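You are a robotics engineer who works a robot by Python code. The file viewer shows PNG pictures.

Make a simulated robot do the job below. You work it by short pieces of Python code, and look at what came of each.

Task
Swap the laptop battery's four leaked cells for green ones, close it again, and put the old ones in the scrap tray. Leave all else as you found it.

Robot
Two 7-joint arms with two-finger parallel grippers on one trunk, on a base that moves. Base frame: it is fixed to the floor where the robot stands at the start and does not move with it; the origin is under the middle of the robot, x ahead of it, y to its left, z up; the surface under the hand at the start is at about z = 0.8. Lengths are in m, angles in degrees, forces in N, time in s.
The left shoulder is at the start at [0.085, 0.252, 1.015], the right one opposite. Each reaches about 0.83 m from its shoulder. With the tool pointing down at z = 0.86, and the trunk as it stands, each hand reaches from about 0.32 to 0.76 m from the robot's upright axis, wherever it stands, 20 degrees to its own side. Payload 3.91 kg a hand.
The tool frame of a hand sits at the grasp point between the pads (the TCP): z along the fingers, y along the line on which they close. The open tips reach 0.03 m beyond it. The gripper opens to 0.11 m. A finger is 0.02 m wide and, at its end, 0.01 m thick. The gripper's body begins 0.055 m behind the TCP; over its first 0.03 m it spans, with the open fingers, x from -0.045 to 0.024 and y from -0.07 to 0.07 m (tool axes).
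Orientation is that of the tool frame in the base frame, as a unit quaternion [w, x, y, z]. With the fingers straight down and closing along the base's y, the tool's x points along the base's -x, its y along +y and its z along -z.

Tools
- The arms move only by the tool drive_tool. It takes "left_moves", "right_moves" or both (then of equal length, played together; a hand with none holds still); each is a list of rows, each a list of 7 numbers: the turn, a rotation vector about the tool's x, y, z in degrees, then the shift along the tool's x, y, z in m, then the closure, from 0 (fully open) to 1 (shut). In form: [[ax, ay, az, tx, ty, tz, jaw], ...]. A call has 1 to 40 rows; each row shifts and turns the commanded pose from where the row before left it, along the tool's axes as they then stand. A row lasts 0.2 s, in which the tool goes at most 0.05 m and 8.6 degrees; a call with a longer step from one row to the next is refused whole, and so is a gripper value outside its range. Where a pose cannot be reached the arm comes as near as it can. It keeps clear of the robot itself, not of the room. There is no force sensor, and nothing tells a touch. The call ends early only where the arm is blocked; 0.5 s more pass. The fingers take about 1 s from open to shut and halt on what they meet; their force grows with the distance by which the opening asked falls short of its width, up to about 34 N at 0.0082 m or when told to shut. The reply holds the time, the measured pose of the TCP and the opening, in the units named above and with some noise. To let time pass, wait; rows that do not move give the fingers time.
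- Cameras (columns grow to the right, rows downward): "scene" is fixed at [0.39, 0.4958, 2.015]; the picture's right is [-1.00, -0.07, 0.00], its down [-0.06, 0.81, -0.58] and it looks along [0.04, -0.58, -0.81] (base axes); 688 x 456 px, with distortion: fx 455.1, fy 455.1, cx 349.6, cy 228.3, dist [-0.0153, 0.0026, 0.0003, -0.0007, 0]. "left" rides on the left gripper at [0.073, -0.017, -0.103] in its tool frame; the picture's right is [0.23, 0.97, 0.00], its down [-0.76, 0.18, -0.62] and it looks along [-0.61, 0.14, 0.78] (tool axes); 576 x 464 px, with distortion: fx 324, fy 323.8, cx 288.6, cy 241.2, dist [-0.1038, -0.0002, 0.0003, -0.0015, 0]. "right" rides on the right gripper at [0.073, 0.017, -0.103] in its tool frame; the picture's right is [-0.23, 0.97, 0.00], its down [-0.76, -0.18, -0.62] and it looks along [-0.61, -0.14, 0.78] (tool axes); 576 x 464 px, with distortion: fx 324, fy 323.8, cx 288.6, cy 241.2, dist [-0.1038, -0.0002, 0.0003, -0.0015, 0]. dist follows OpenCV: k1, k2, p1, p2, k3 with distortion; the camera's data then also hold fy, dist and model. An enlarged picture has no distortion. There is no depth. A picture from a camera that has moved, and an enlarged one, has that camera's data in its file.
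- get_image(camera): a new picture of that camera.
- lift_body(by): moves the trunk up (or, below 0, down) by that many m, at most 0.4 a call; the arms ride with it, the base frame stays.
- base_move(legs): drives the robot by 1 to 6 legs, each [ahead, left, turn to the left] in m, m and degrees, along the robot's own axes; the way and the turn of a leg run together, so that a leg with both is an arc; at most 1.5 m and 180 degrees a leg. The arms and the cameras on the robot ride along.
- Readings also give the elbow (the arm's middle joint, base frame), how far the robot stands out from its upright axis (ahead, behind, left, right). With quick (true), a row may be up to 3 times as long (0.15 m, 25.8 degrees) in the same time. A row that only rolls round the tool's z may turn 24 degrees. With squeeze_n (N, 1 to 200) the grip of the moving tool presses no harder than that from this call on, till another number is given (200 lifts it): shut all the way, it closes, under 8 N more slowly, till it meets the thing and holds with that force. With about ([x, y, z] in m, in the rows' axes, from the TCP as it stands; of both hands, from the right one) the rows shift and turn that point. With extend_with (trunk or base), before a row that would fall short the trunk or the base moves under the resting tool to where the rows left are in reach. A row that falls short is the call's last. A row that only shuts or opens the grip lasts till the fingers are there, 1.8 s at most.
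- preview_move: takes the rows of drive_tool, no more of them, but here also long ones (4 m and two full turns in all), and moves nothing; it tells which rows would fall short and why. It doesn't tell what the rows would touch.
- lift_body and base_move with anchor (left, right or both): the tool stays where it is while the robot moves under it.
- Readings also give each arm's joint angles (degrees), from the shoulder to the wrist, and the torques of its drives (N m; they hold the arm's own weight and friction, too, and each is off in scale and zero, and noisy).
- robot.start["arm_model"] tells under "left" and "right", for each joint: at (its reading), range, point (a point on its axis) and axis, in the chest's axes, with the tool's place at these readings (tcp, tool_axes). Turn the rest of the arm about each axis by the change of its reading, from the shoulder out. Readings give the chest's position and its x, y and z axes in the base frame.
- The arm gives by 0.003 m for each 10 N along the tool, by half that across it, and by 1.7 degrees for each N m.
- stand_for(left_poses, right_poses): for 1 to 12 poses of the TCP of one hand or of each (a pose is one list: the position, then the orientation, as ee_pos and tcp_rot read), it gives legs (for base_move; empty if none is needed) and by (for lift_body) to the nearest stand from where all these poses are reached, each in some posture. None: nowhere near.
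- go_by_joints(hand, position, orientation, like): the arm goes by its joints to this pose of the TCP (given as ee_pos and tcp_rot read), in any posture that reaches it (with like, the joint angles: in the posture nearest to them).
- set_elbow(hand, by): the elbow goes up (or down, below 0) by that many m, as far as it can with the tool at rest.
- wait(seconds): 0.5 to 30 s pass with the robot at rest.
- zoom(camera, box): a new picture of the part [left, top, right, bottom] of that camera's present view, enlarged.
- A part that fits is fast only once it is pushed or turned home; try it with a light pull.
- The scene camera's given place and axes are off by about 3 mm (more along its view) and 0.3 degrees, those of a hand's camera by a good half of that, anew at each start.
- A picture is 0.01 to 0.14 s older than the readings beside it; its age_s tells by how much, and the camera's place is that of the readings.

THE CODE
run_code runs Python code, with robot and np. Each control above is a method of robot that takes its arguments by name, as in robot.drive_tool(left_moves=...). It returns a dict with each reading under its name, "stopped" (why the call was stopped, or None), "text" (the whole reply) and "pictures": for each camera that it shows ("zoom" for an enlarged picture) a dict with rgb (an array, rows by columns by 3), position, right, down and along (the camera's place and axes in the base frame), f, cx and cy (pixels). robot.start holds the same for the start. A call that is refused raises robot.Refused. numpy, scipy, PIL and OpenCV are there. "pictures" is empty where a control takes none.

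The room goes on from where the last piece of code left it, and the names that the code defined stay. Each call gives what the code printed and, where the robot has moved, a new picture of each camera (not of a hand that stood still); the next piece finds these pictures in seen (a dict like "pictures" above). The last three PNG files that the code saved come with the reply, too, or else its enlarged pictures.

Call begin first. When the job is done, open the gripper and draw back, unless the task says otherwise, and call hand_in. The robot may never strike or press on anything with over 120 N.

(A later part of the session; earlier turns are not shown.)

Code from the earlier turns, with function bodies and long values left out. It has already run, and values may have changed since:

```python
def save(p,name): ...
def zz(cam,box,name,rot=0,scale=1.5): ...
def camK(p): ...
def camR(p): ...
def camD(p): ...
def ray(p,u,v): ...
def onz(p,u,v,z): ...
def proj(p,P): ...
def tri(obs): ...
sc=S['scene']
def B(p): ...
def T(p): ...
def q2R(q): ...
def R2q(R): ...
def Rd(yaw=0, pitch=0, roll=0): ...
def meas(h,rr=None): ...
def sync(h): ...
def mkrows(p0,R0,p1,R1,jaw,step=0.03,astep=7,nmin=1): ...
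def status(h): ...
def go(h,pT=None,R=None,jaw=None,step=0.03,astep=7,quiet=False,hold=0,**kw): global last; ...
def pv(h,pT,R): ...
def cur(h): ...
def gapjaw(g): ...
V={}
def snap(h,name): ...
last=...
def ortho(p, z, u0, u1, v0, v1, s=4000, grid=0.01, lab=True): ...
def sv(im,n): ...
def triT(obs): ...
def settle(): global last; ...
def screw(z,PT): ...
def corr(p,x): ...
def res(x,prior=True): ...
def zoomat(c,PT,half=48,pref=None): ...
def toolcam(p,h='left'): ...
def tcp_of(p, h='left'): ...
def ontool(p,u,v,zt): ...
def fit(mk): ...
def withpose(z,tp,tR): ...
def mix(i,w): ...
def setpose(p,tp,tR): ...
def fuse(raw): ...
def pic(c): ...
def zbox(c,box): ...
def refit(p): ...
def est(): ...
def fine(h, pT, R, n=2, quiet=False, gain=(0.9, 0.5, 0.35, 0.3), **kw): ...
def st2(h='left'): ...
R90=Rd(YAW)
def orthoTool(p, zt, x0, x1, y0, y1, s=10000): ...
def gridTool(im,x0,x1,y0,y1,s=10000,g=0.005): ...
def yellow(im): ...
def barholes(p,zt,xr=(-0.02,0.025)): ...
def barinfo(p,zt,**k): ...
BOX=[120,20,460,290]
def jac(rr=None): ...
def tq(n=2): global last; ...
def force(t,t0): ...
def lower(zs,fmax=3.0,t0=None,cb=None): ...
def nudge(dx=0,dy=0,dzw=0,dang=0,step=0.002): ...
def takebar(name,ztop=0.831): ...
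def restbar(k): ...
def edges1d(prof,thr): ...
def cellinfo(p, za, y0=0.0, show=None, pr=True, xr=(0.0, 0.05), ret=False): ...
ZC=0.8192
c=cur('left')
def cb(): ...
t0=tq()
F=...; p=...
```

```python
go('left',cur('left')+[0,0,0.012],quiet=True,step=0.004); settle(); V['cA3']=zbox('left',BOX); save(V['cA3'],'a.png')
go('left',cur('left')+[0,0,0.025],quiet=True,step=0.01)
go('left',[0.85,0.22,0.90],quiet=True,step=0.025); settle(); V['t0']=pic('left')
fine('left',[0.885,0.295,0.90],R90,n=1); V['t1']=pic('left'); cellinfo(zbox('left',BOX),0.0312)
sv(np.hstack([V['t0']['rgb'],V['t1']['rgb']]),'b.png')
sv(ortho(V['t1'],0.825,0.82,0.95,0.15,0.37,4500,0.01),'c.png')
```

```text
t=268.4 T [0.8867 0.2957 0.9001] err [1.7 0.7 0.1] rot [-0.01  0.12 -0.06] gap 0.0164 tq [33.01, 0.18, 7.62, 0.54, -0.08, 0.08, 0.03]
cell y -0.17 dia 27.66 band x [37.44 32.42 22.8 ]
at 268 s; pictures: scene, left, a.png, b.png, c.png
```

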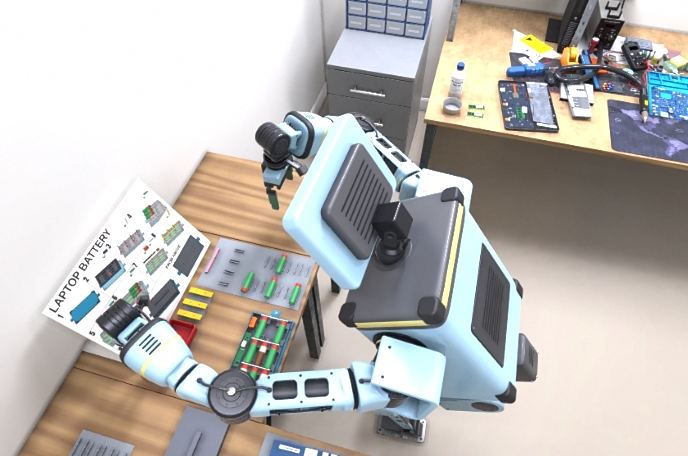

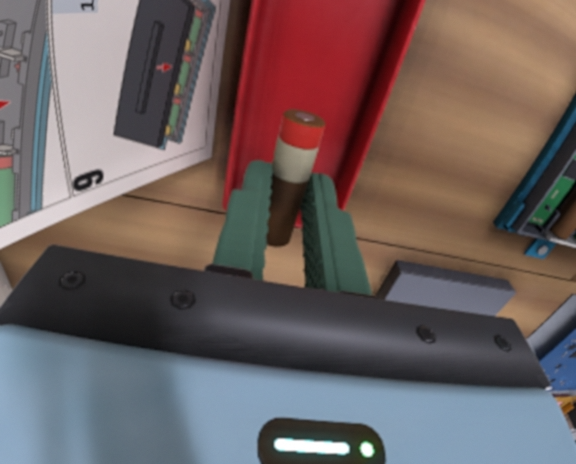

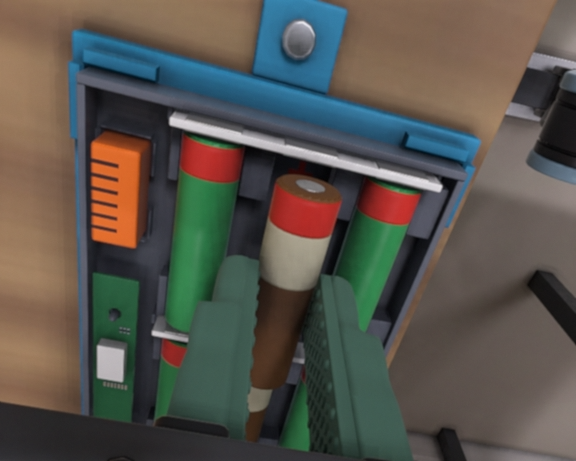

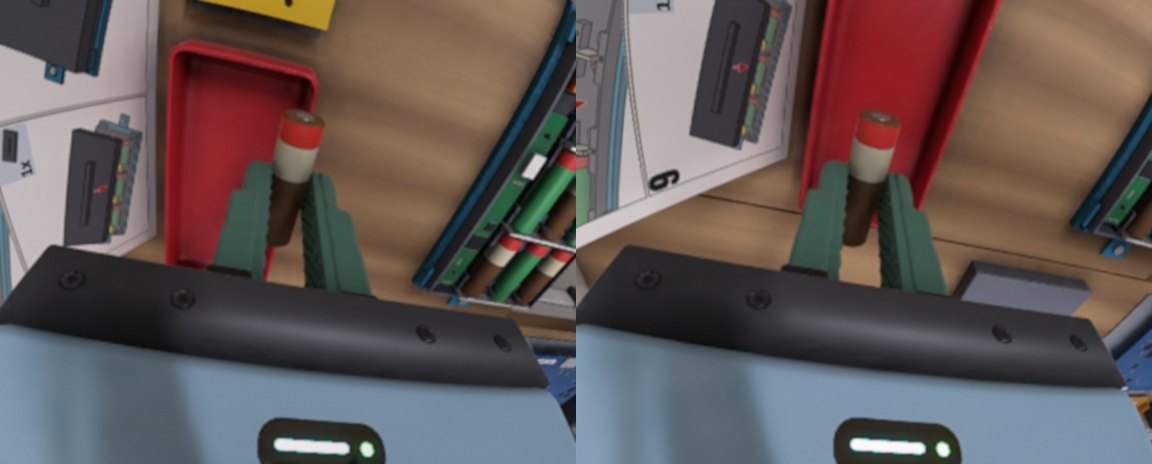

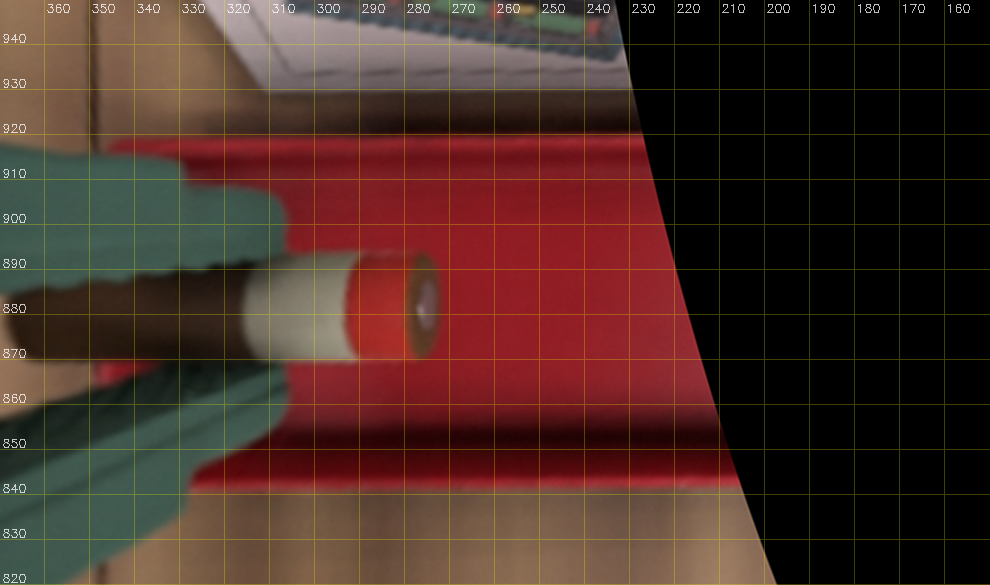

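```python
for z in (0.82,0.825,0.83):
    print(z,'t0',T(onz(V['t0'],167,150,z)),T(onz(V['t0'],319,90,z)),T(onz(V['t0'],250,50,z)),'t1',T(onz(V['t1'],240,80,z)),T(onz(V['t1'],392,80,z)))
print(T(onz(sc,172,319.5,0.826)),T(onz(sc,168,386,0.826)),T(onz(sc,142,377,0.826)))
sv(ortho(V['t0'],0.826,0.82,0.95,0.15,0.37,4500,0.01),'c.png')
```

```text
0.82 t0 [0.919  0.2395 0.82  ] [0.8397 0.1852 0.82  ] [0.8794 0.1744 0.82  ] t1 [0.9199 0.2657 0.82  ] [0.8414 0.2454 0.82  ]
0.825 t0 [0.9176 0.237  0.825 ] [0.8404 0.1842 0.825 ] [0.879  0.1737 0.825 ] t1 [0.9195 0.2645 0.825 ] [0.8431 0.2448 0.825 ]
0.83 t0 [0.9161 0.2345 0.83  ] [0.8411 0.1832 0.83  ] [0.8787 0.1729 0.83  ] t1 [0.919  0.2634 0.83  ] [0.8448 0.2442 0.83  ]
[0.9113 0.1689 0.826 ] [0.8329 0.3397 0.826 ] [0.9099 0.3365 0.826 ]
at 268 s; pictures: c.png
```

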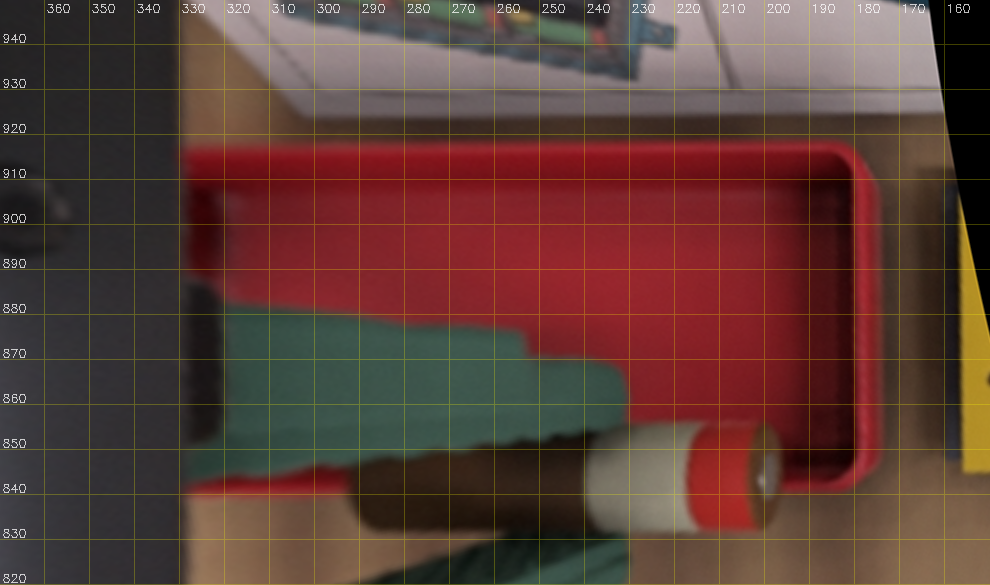

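```python
def scrap(u,v,zs=np.arange(0.847,0.838,-0.001)):
    fine('left',[u,v,0.872],R90,n=2,quiet=True)
    go('left',[u,v,0.858],step=0.004,quiet=True); t0=tq()
    ok=lower([0.853,0.850]+list(zs),1.8,t0=t0)
    go('left',cur('left')+[0,0,0.0005],quiet=True)
    go('left',jaw=gapjaw(0.0215),quiet=True); settle()
    go('left',cur('left')+[0,0,0.02],step=0.004,quiet=True)
    go('left',cur('left')+[0,0,0.03],step=0.01,quiet=True); settle()
    save(zbox('left',[100,0,476,300]),'a.png')
scrap(0.893,0.298)
```

```text
z 0.8530 est [0.8915 0.2978 0.854 ] F [ 0.1 -0.1  0.4]
z 0.8500 est [0.8915 0.2979 0.8502] F [0.1 0.1 0.4]
z 0.8470 est [0.8928 0.2974 0.8472] F [ 0.5 -0.6 -0.2]
z 0.8460 est [0.8928 0.2981 0.8462] F [ 0.4 -0.2  0.5]
z 0.8450 est [0.893  0.2976 0.8443] F [ 0.5 -0.1  0.3]
z 0.8440 est [0.893  0.2974 0.8438] F [0.5 0.3 4.6]
at 289 s; pictures: scene, left, a.png
```

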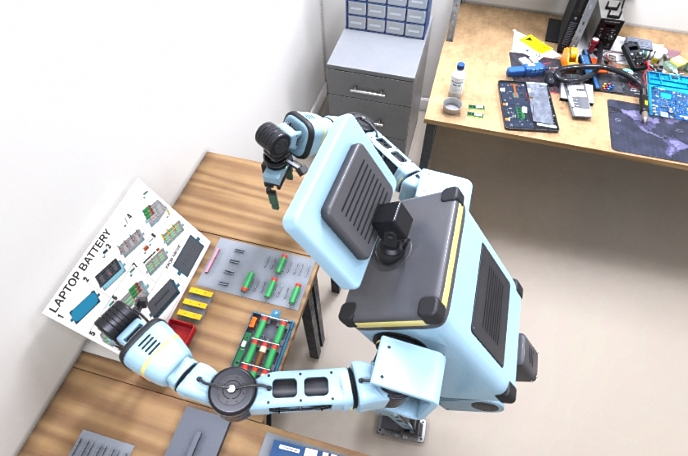

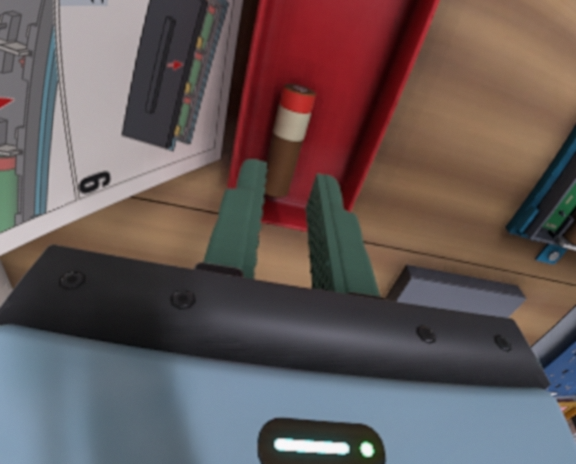

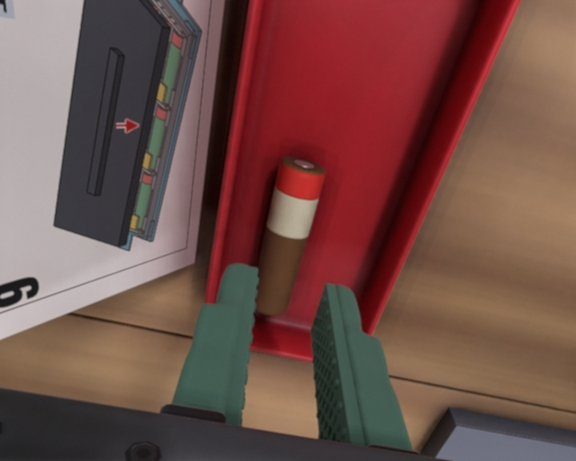

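```python
def hovercell(u,v,gap=0.018):
    c=cur('left')
    go('left',[u,v,0.89],R90,quiet=True,jaw=gapjaw(0.024))
    fine('left',[u,v,0.862],R90,jaw=gapjaw(gap),quiet=True)
    for i in range(3):
        y,r_,xs=cellinfo(zbox('left',BOX),0.862-ZC)
        ex=(xs[0]+xs[1])/2-0.0277; ey=y-0.0003
        if abs(ex)<0.0008 and abs(ey)<0.0004: break
        nudge(0.8*ex,0.7*ey)
    st2()
def descendcell(fmax=6.0,zmin=0.848):
    global t0
    go('left',[cur('left')[0],cur('left')[1],0.858],quiet=True,step=0.002)
    t0=tq()
    def cb():
        y,r_,xs=cellinfo(zbox('left',BOX),cur('left')[2]-ZC,pr=False); print('y %.2f'%(y*1000),np.round(np.array(xs)*1000,1),'gap',last['left_finger_gap'])
    lower([0.856,0.854]+list(np.arange(0.853,zmin-0.0005,-0.001)),fmax,t0=t0,cb=cb)
def liftcell(name):
    go('left',jaw=1.0,squeeze_n=20,quiet=True); F=force(tq(),t0); print(F); st2()
    V[name+'1']=zbox('left',BOX); cellinfo(V[name+'1'],0.0312)
    for dz in (0.002,0.002,0.003,0.005,0.012):
        go('left',cur('left')+[0,0,dz],quiet=True,step=0.001 if dz<0.01 else 0.004); F=force(tq(),t0); print(np.round(F,1),T(est()[0]),last['left_finger_gap'],end=' '); p=zbox('left',BOX); cellinfo(p,0.0312)
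        if F[2]<-8: break
    sv(np.hstack([V[name+'1']['rgb'],p['rgb']]),'a.png'); V[name+'3']=p
hovercell(0.6375,0.2063); descendcell(); liftcell('cB')
```

```text
cell y 0.94 dia 17.65 band x [31.97 22.28]
cell y -0.06 dia 17.66 band x [31.71 22.02]
cell y -0.11 dia 17.57 band x [32.05 22.44]
t=298.6 T [0.638  0.2066 0.8634] err [ 0.4 -1.2  1.4] rot [-0.06  0.14  0.29] gap 0.0184 tq [21.01, 0.76, 9.99, -0.47, -0.1, 0.0, -0.01]
z 0.8560 est [0.6383 0.2073 0.8577] F [0.3 0.2 0.1] y 0.54 [33.4 23.9] gap 0.0184
z 0.8540 est [0.6377 0.2074 0.8546] F [0.3 0.2 0.1] y 0.68 [33.3 23.7] gap 0.0184
z 0.8530 est [0.6376 0.2066 0.854 ] F [-0.2 -0.4  1.3] y 0.78 [33.2 23.6] gap 0.0183
z 0.8520 est [0.637  0.2061 0.8533] F [-0.4  0.2  3.6] y 0.43 [33.3 23.7] gap 0.0182
z 0.8510 est [0.6373 0.2069 0.8522] F [-0.3  0.3  6.8] y 0.18 [33.4 23.9] gap 0.0181
[-3.7504 -0.2775  8.685 ]
t=309.6 T [0.6369 0.2066 0.8525] err [-0.7 -1.2  1.5] rot [-0.13 -0.03  0.14] gap 0.0153 tq [18.92, 0.3, 8.0, -1.38, -0.81, -0.13, 0.02]
cell y 0.03 dia 17.24 band x [33.63 24.16]
[-0.2  1.6 17.8] [0.6366 0.2064 0.8588] 0.0 cell y -0.56 dia 16.86 band x [35.18 26.07]
[0.7 0.4 8.8] [0.6368 0.2064 0.859 ] 0.0 cell y -0.56 dia 16.86 band x [35.23 26.12]
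[0.  0.1 0.3] [0.6386 0.2072 0.8595] 0.0 cell y -0.01 dia 16.75 band x [35.81 26.8 ]
[0.3 0.1 0.1] [0.6381 0.2077 0.8649] 0.0 cell y -0.80 dia 16.17 band x [36.97 28.27]
[-0.2  0.5  0.4] [0.638  0.2059 0.8764] 0.0 cell y -1.84 dia 14.90 band x [39.1  31.03]
at 321 s; pictures: scene, left, a.png
```

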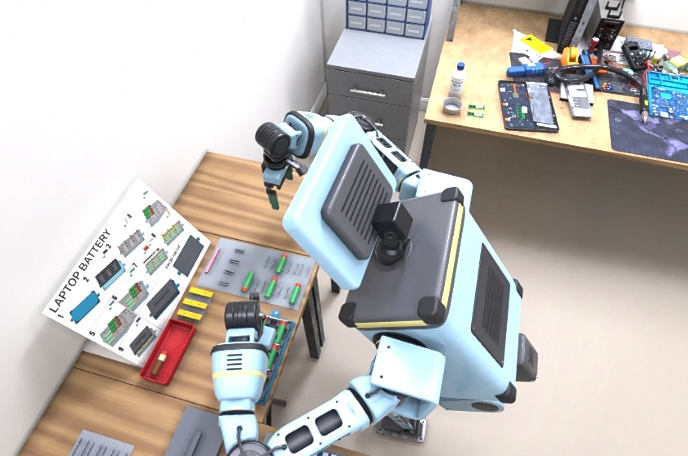

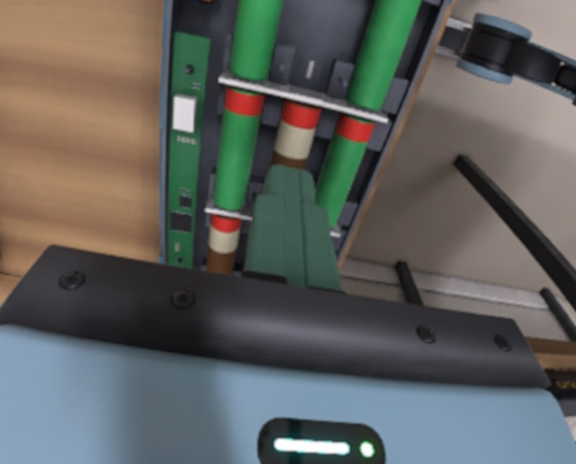

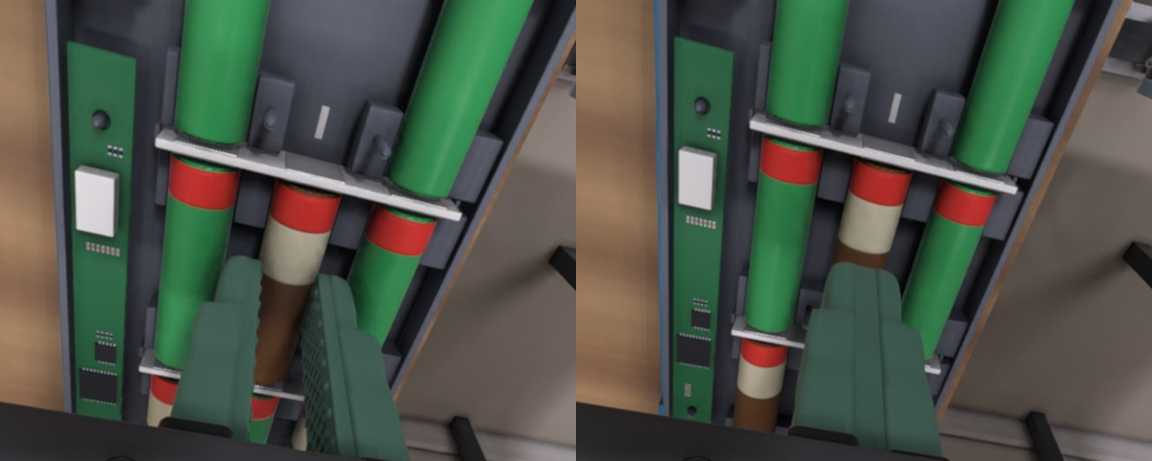

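```python
hovercell(0.6375,0.2068,gap=0.0176); descendcell(fmax=12,zmin=0.847)
save(zbox('left',[215,80,375,209]),'a.png')
```

```text
cell y 0.69 dia 17.75 band x [32.89 23.18]
t=324.8 T [0.6381 0.2061 0.8617] err [ 0.6 -0.7 -0.3] rot [0.05 0.1  0.26] gap 0.018 tq [21.52, -0.59, 9.67, -0.41, -0.11, 0.06, 0.0]
z 0.8560 est [0.6368 0.2056 0.8568] F [-0.1  0.6  0.3] y -0.36 [32.8 23.2] gap 0.018
z 0.8540 est [0.6367 0.2069 0.854 ] F [ 0.1 -0.2 -0.2] y -0.11 [32.7 23. ] gap 0.018
z 0.8530 est [0.6368 0.2066 0.8534] F [0.6 0.2 1.2] y -0.07 [32.7 23.1] gap 0.0177
z 0.8520 est [0.637  0.2066 0.8531] F [0.6 0.7 3.8] y -0.11 [33.  23.4] gap 0.0177
z 0.8510 est [0.638  0.2066 0.8507] F [1.8 0.1 2.1] y 0.23 [32.8 23.2] gap 0.0176
z 0.8500 est [0.6382 0.2065 0.8503] F [0.6 0.7 3.8] y 0.23 [33.  23.4] gap 0.0181
z 0.8490 est [0.6377 0.2062 0.8508] F [3.5 1.3 7. ] y 0.08 [33.1 23.6] gap 0.0178
z 0.8480 est [0.6377 0.2062 0.8507] F [3.8 1.7 7.5] y 0.08 [33.3 23.9] gap 0.0178
z 0.8470 est [0.6374 0.2057 0.8503] F [ 3.9  2.  10.2] y -0.12 [33.4 24. ] gap 0.018
at 340 s; pictures: scene, left, a.png
```

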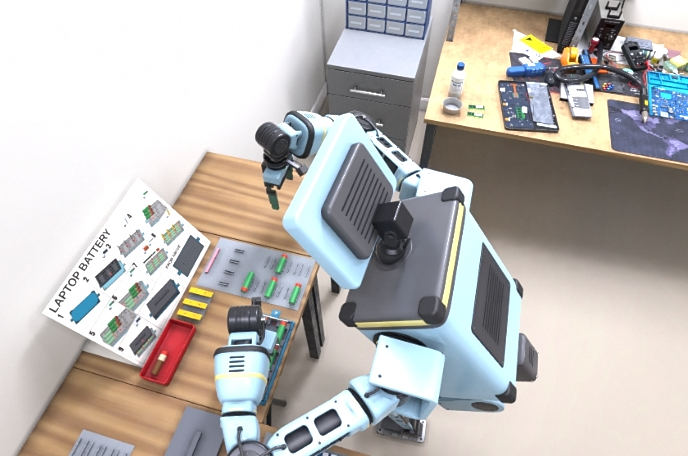

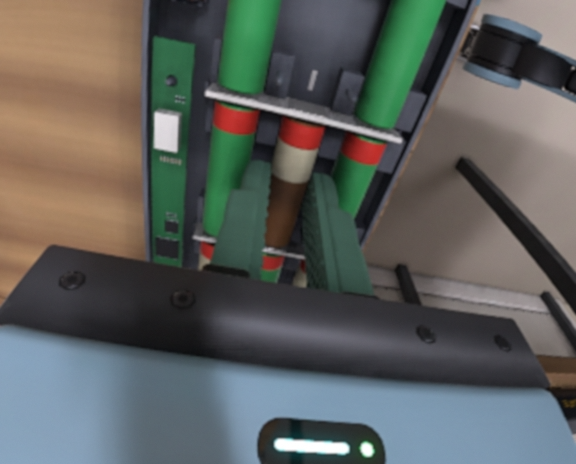

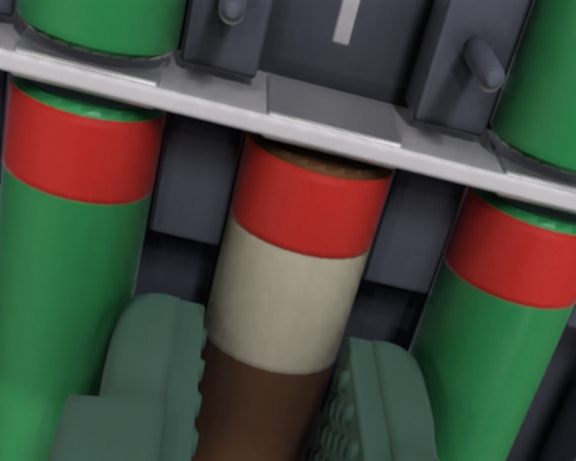

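```python
def liftcell(name,sq=15):
    go('left',jaw=1.0,squeeze_n=sq,quiet=True); F=force(tq(1),t0); print(F); st2()
    V[name+'1']=zbox('left',BOX); cellinfo(V[name+'1'],0.0312)
    for dz in (0.003,0.002,0.003,0.005,0.012):
        go('left',cur('left')+[0,0,dz],quiet=True,step=0.001 if dz<0.01 else 0.004); F=force(tq(1),t0); print(np.round(F,1),T(est()[0]),last['left_finger_gap'],end=' '); p=zbox('left',BOX); cellinfo(p,0.0312)
        if F[2]<-8 or last['left_finger_gap']<0.012: break
    sv(np.hstack([V[name+'1']['rgb'],p['rgb']]),'a.png'); V[name+'3']=p
liftcell('cB')
```

```text
[ 3.6986  2.1544 10.7408]
t=340.8 T [0.6367 0.2058 0.8506] err [-0.8 -1.   3.6] rot [ 0.12 -0.21  0.28] gap 0.0169 tq [16.77, -0.54, 6.53, 0.47, 0.82, -0.14, 0.02]
cell y 0.48 dia 17.53 band x [32.3  22.64]
[0.5 0.8 0.3] [0.6372 0.2063 0.8503] 0.0169 cell y 0.38 dia 17.73 band x [32.33 22.65]
[ 0.   0.3 -0.2] [0.6375 0.206  0.8525] 0.0169 cell y 0.18 dia 17.93 band x [32.3  22.68]
[-0.5  0.1  0.8] [0.638  0.206  0.8554] 0.0169 cell y 0.08 dia 18.13 band x [32.3  22.67]
[ 0.1  0.5 -0.7] [0.6372 0.2064 0.8601] 0.0169 cell y -0.07 dia 18.23 band x [32.29 22.67]
[-0.1  0.2 -0.6] [0.6371 0.206  0.8722] 0.0169 cell y 0.03 dia 17.84 band x [32.3  22.67]
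at 349 s; pictures: scene, left, a.png
```

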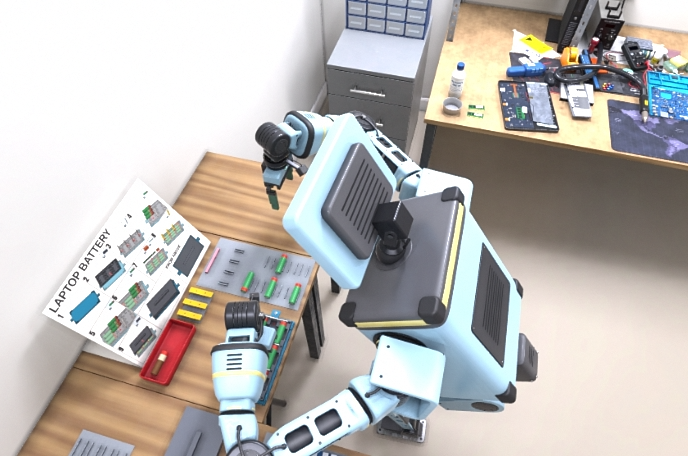

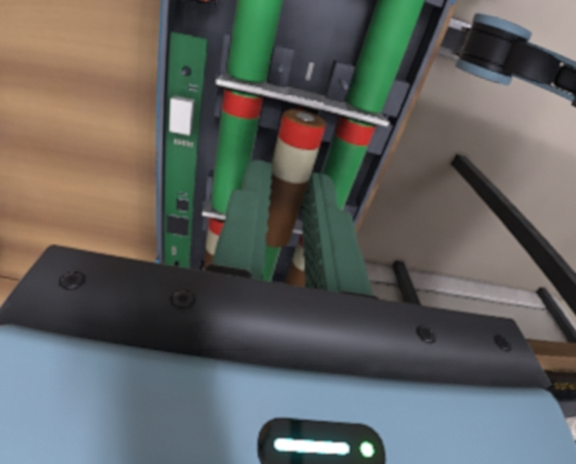

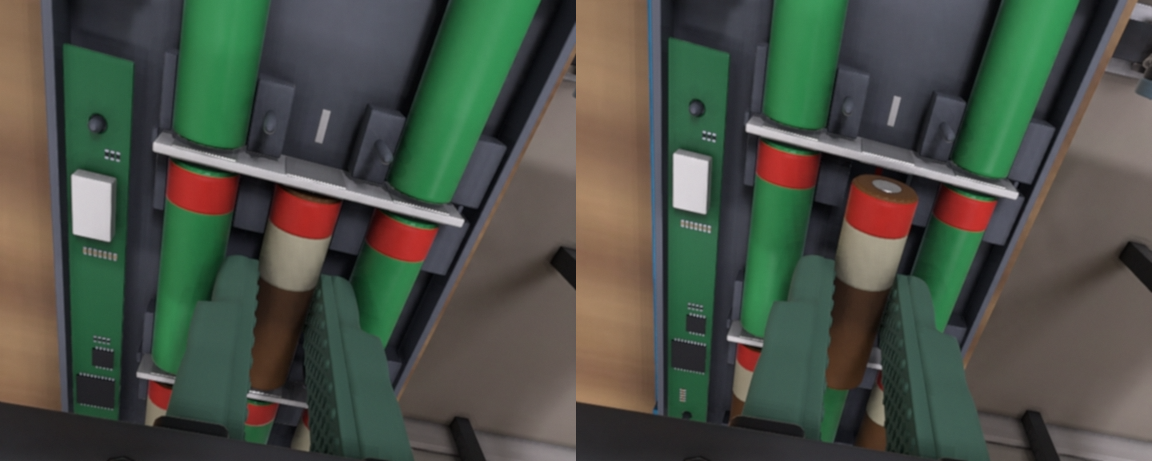

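```python
def totray(u,v):
    go('left',cur('left')+[0,0,0.02],quiet=True,step=0.008)
    go('left',[u,v,0.895],quiet=True,step=0.02); print('gap',last['left_finger_gap'])
    assert last['left_finger_gap']>0.012
totray(0.893,0.222); scrap(0.893,0.222,zs=np.arange(0.846,0.838,-0.001))
hovercell(0.6648,0.277,gap=0.0178)
p=zbox('left',BOX); cellinfo(p,0.862-ZC,show='b.png')
```

```text
gap 0.0169
z 0.8530 est [0.8924 0.2226 0.8534] F [ 0.4  0.1 -0.3]
z 0.8500 est [0.8924 0.2229 0.8505] F [ 0.2 -0.1 -0.1]
z 0.8460 est [0.8922 0.2242 0.8458] F [ 0.4 -0.4  0.1]
z 0.8450 est [0.8918 0.2232 0.8448] F [ 0.2 -0.   0.1]
z 0.8440 est [0.8926 0.2227 0.8443] F [-0.1 -0.4  1.1]
z 0.8430 est [0.8925 0.2227 0.8443] F [ 0.4 -0.4  4.3]
cell y -0.11 dia 17.96 band x [32.7  23.07]
cell y -0.11 dia 17.96 band x [32.69 23.06]
cell y 0.79 dia 17.95 band x [33.21 23.63]
t=381.7 T [0.6664 0.2759 0.8642] err [ 1.3 -0.3  2.2] rot [-0.05 -0.02 -0.11] gap 0.0178 tq [20.09, 0.0, 10.22, -0.5, -0.09, 0.02, 0.02]
cell y 1.04 dia 17.85 band x [32.19 22.61]
at 382 s; pictures: scene, left, a.png, b.png
```

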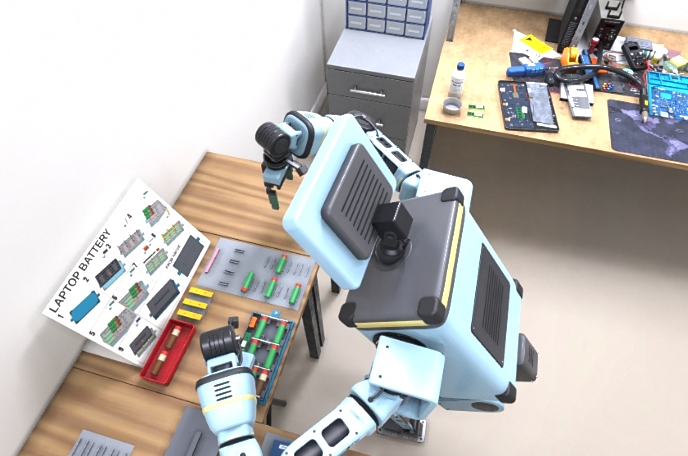

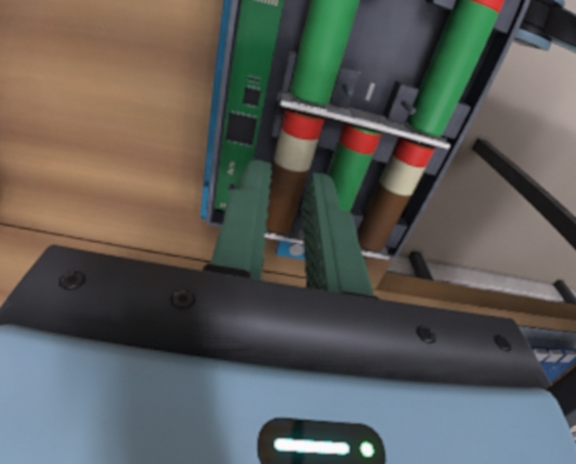

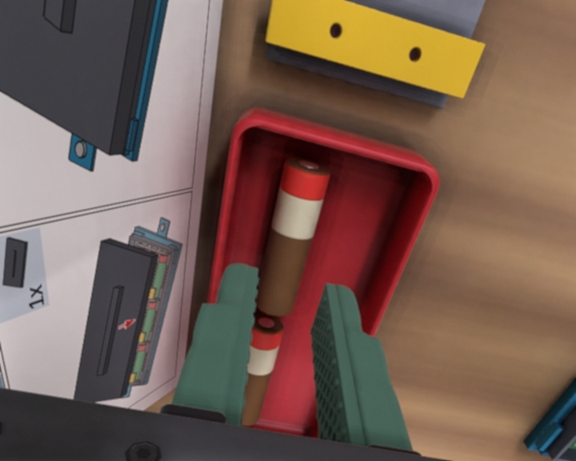

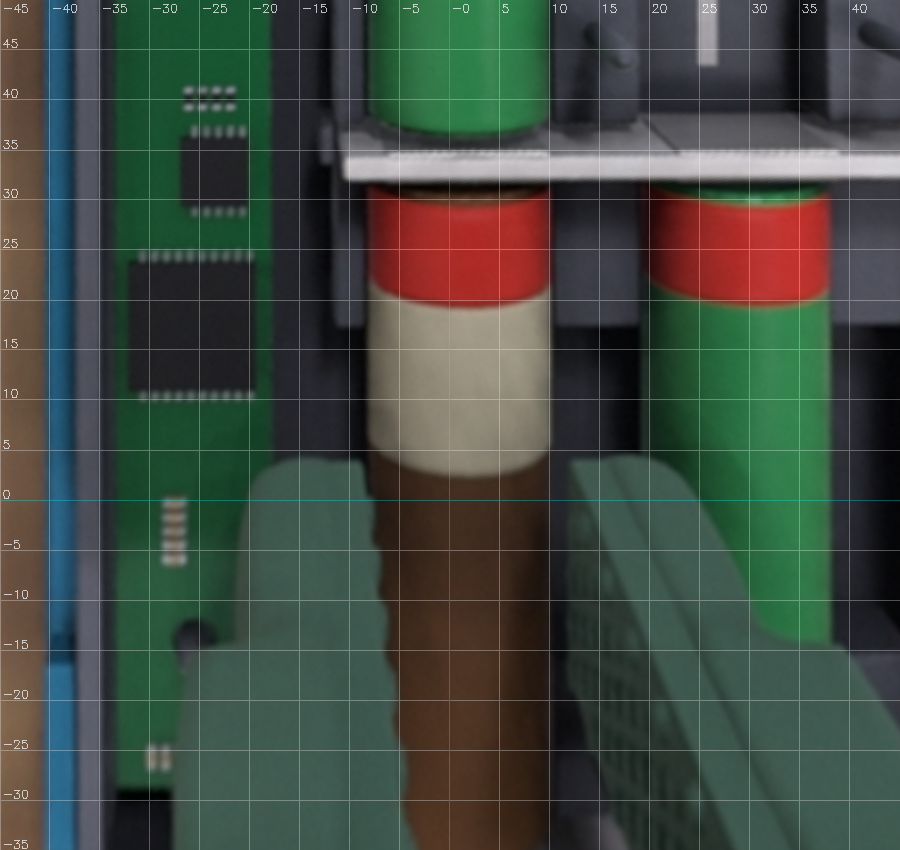

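```python
nudge(0,0.0003); descendcell(fmax=11,zmin=0.846)
save(zbox('left',[215,80,375,209]),'a.png')
```

```text
z 0.8560 est [0.665  0.2769 0.8586] F [-0.1  0.4 -0. ] y 0.38 [33.5 24. ] gap 0.0178
z 0.8540 est [0.666  0.2773 0.8561] F [-0.3  0.5  0.3] y 0.58 [33.2 23.7] gap 0.0178
z 0.8530 est [0.666  0.2773 0.856 ] F [-0.1  0.7  1. ] y 0.43 [33.5 24. ] gap 0.0178
z 0.8520 est [0.6652 0.2773 0.8539] F [-0.2  0.1  0.2] y -0.42 [33.  23.4] gap 0.0178
z 0.8510 est [0.6657 0.277  0.8523] F [-0.   0.6  1.4] y -0.37 [33.  23.4] gap 0.0178
z 0.8500 est [0.6645 0.2766 0.8514] F [0.9 0.6 1.6] y -0.22 [33.  23.5] gap 0.0178
z 0.8490 est [0.6643 0.2768 0.8518] F [0.6 0.9 2.5] y -0.17 [33.1 23.6] gap 0.0178
z 0.8480 est [0.6644 0.2768 0.8514] F [0.3 0.8 5.4] y -0.17 [33.3 23.8] gap 0.0177
z 0.8470 est [0.6656 0.2775 0.8493] F [-2.9  0.3  7.3] y -0.12 [33.4 24. ] gap 0.0178
z 0.8460 est [0.6645 0.2767 0.8498] F [-0.4  1.4 10.1] y -0.27 [33.6 24.2] gap 0.0177
at 399 s; pictures: scene, left, a.png
```

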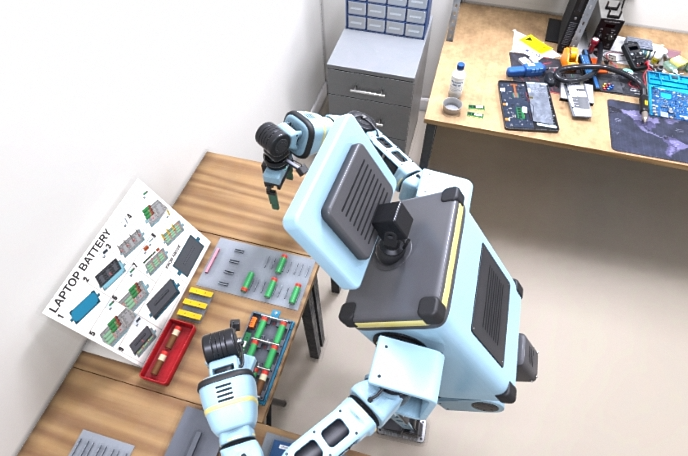

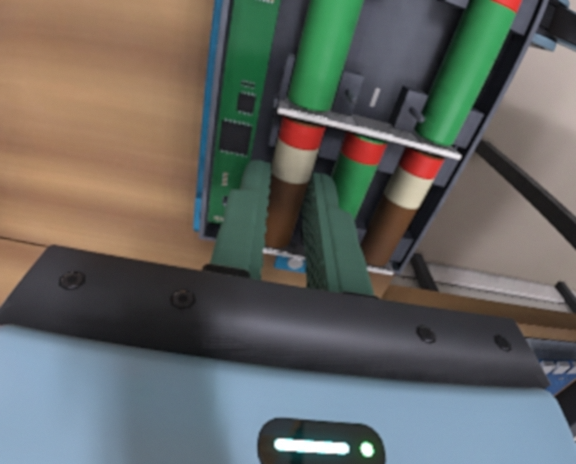

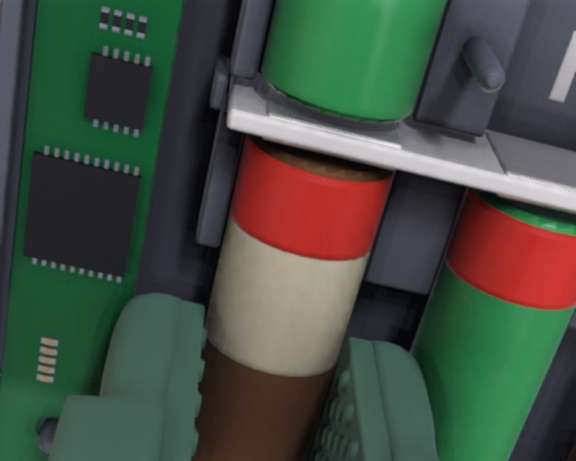

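```python
liftcell('cC')
```

```text
[-0.3401  1.2569  9.0517]
t=400.3 T [0.6645 0.2767 0.8497] err [-0.3  0.5  3.7] rot [-0.05  0.04 -0.04] gap 0.0171 tq [17.51, -0.36, 7.86, 0.09, -0.07, -0.12, 0.08]
cell y 0.18 dia 18.13 band x [32.15 22.44]
[-0.2 -0.  -2. ] [0.6645 0.2767 0.8497] 0.0171 cell y 0.18 dia 18.13 band x [32.15 22.44]
[-0.6  0.9  1.6] [0.6648 0.2765 0.8527] 0.0171 cell y 0.23 dia 18.03 band x [32.12 22.44]
[-0.8  0.4  1.8] [0.6657 0.2762 0.8561] 0.0171 cell y 0.18 dia 17.93 band x [32.1  22.44]
[-0.5  0.8  1.3] [0.6661 0.2772 0.8614] 0.0171 cell y 0.08 dia 17.93 band x [32.1  22.45]
[-0.1  0.9  0.6] [0.6664 0.2764 0.8737] 0.0171 cell y -0.02 dia 18.13 band x [32.11 22.44]
at 408 s; pictures: scene, left, a.png
```

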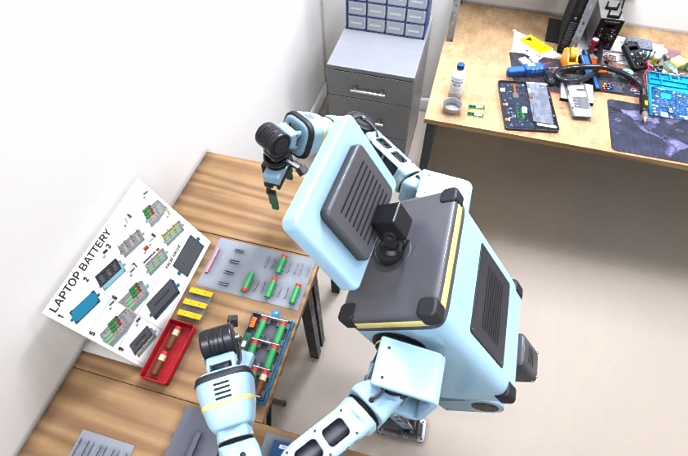

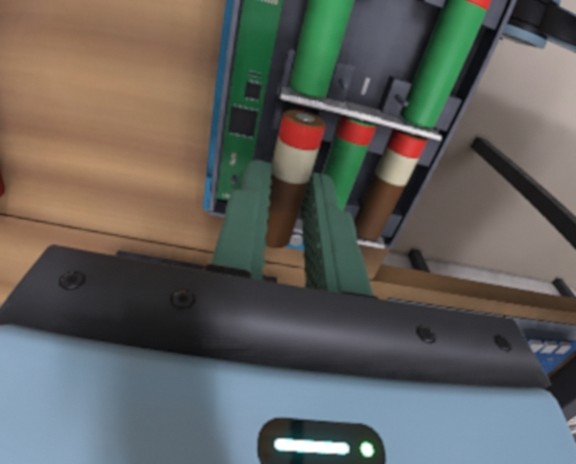

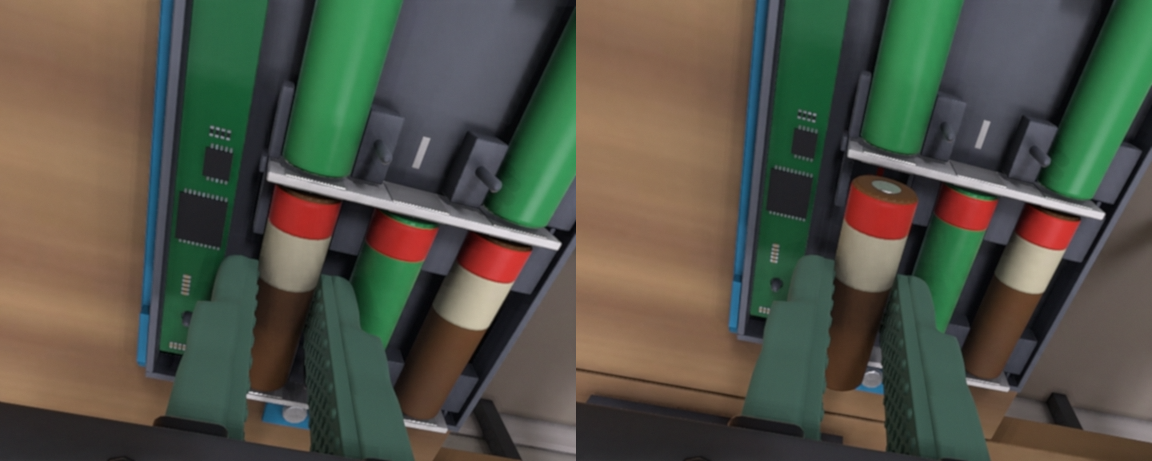

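```python
totray(0.866,0.298); fine('left',[0.866,0.298,0.885],R90)
p=pic('left'); save(p,'b.png')
sv(ortho(zbox('left',[150,0,450,240]),0.813,0.83,0.93,0.21,0.35,7000,0.005),'a.png')
```

```text
gap 0.0171
t=414.7 T [0.8668 0.297  0.8847] err [ 0.8 -1.  -0.3] rot [-0.05 -0.   -0.05] gap 0.0171 tq [31.64, 0.01, 9.33, -0.29, 0.0, -0.02, 0.08]
at 415 s; pictures: scene, left, b.png, a.png
```

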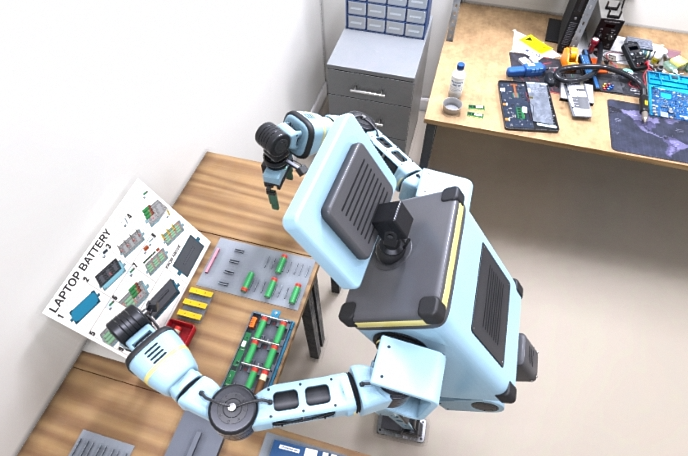

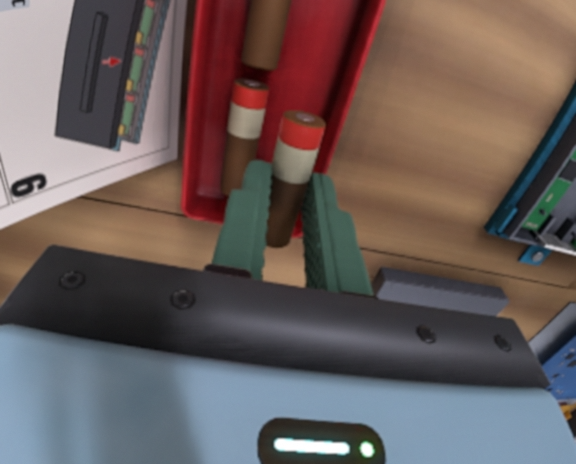

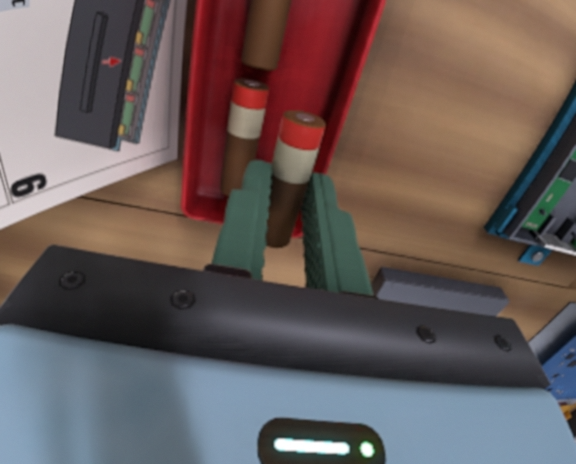

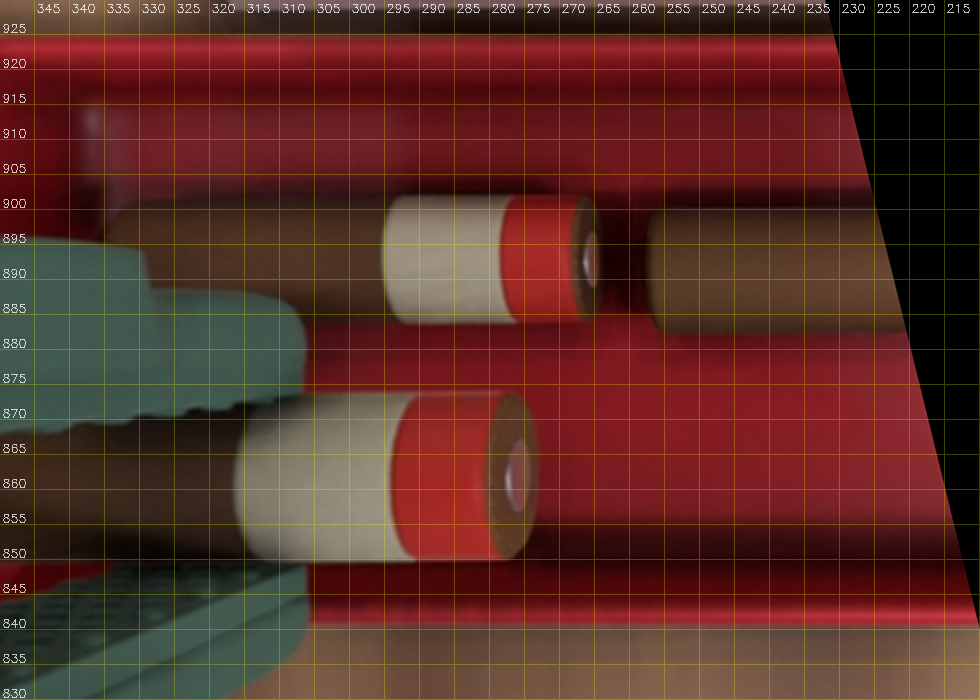

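```python
def scrap2(u,v):
    fine('left',[u,v,0.868],R90,n=2,quiet=True)
    go('left',[u,v,0.858],step=0.004,quiet=True); t0=tq()
    ok=lower([0.854,0.852,0.850,0.848]+list(np.arange(0.846,0.840,-0.001)),2.2,t0=t0)
    go('left',cur('left')+[0,0,0.0008],quiet=True)
    go('left',jaw=gapjaw(0.0205),quiet=True); settle(); print(last['left_finger_gap'])
    go('left',cur('left')+[0,0,0.02],step=0.003,quiet=True)
    go('left',cur('left')+[0,0,0.03],step=0.01,quiet=True); settle()
    save(zbox('left',[100,0,476,300]),'a.png')
scrap2(0.866,0.298)
hovercell(0.6088,0.2765,gap=0.0178)
p=zbox('left',BOX); cellinfo(p,0.862-ZC,show='b.png')
```

```text
z 0.8540 est [0.8645 0.2992 0.8576] F [-0.3  2.   6.8]
0.0209
cell y 0.54 dia 17.66 band x [32.1  22.43]
t=432.9 T [0.6099 0.2765 0.8613] err [ 1.1  0.  -0.7] rot [ 0.06  0.1  -0.01] gap 0.0182 tq [17.62, -0.28, 9.52, -0.27, -0.11, 0.05, 0.03]
cell y 0.59 dia 17.56 band x [32.11 22.44]
at 433 s; pictures: scene, left, a.png, b.png
```

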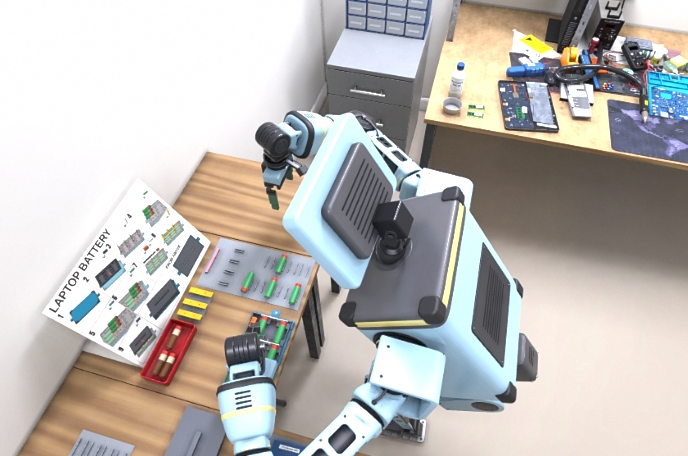

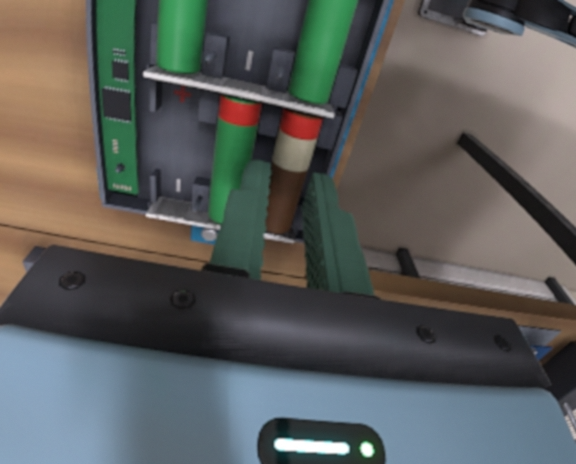

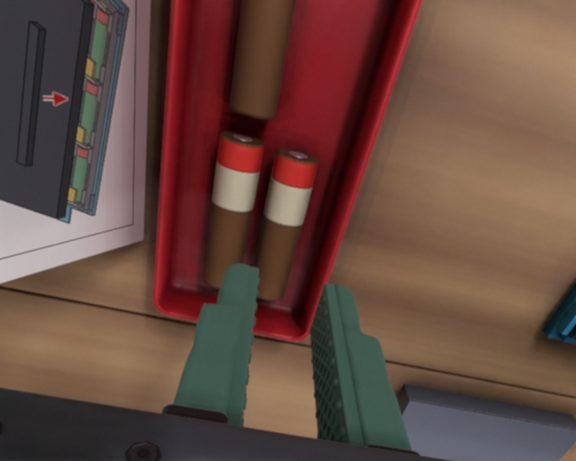

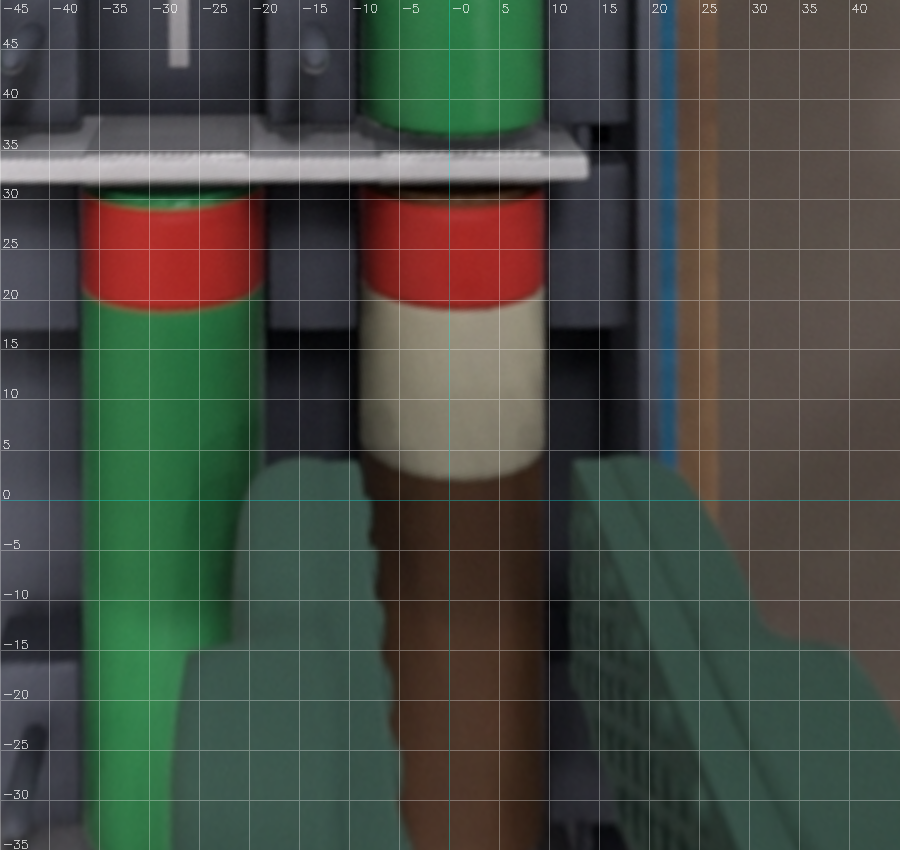

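```python
descendcell(fmax=10,zmin=0.846)
save(zbox('left',[215,80,375,209]),'a.png')
```

```text
z 0.8560 est [0.6097 0.2762 0.8568] F [0.1 0.4 0.6] y 0.74 [32.  22.3] gap 0.0182
z 0.8540 est [0.6082 0.2759 0.8546] F [0.1 0.4 0.5] y -0.46 [32.5 22.9] gap 0.0182
z 0.8530 est [0.6082 0.2763 0.8548] F [ 0.1 -0.2  0.6] y -0.36 [32.5 22.9] gap 0.0182
z 0.8520 est [0.6085 0.2755 0.8519] F [ 0.4 -0.4  0.1] y -0.22 [31.8 22.2] gap 0.0182
z 0.8510 est [0.6086 0.2755 0.8516] F [0.5 0.3 3.3] y -0.17 [32.1 22.5] gap 0.0182
z 0.8500 est [0.6086 0.2754 0.8514] F [0.2 0.4 7.1] y -0.32 [32.3 22.8] gap 0.0182
z 0.8490 est [0.6094 0.2754 0.8512] F [ 0.2  0.9 11.3] y -0.31 [32.6 23.1] gap 0.0181
at 445 s; pictures: scene, left, a.png
```

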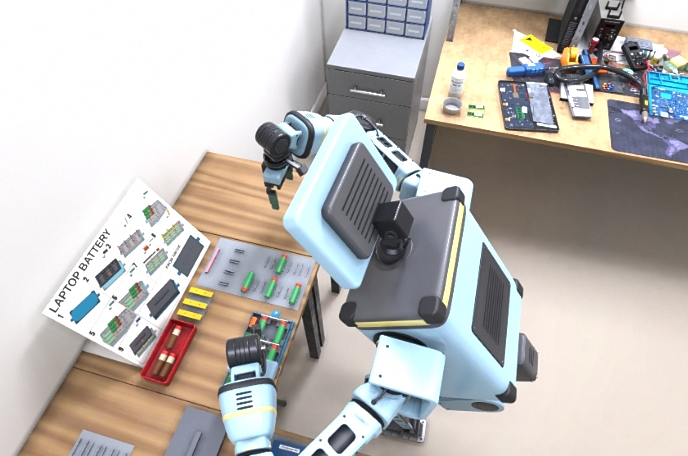

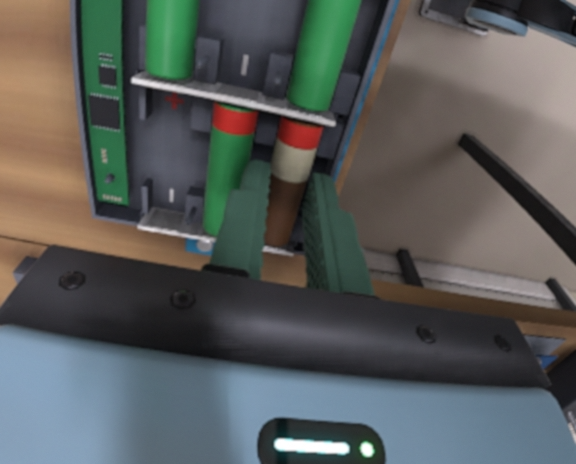

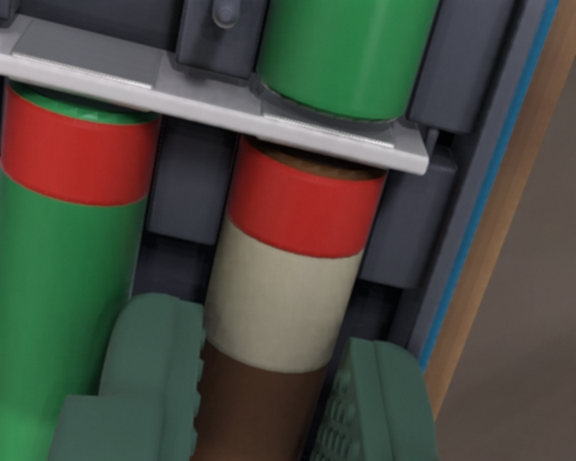

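```python
go('left',jaw=1.0,squeeze_n=8,quiet=True); print(force(tq(),t0)); st2(); cellinfo(zbox('left',BOX),0.0312)
nudge(0,-0.0005); print(force(tq(),t0)); st2(); cellinfo(zbox('left',BOX),0.0312)
nudge(0,0,-0.0007); print(force(tq(),t0)); st2(); cellinfo(zbox('left',BOX),0.0312)
save(zbox('left',[215,80,375,209]),'a.png')
```

```text
[-0.0502  0.9746 10.6944]
t=451.6 T [0.6095 0.2755 0.8512] err [ 0.7 -1.   2.2] rot [ 0.09  0.36 -0.05] gap 0.0172 tq [14.34, -0.59, 6.48, -0.31, -0.04, -0.24, 0.07]
cell y -0.27 dia 17.45 band x [32.12 22.55]
[-2.4005  0.0105  8.0982]
t=453.9 T [0.6094 0.2754 0.8516] err [ 0.1 -1.1  2.6] rot [ 0.11  0.33 -0.16] gap 0.0168 tq [15.61, -0.36, 7.61, -0.54, -0.57, -0.2, -0.01]
cell y 0.03 dia 17.44 band x [32.16 22.58]
[ 0.1544  1.0167 10.6971]
t=455.7 T [0.6093 0.2754 0.8516] err [ 0.  -1.1  3.3] rot [ 0.08  0.22 -0.11] gap 0.0167 tq [13.74, -0.49, 6.66, 0.43, -0.11, -0.13, 0.12]
cell y 0.08 dia 17.34 band x [32.17 22.57]
at 456 s; pictures: scene, a.png
```

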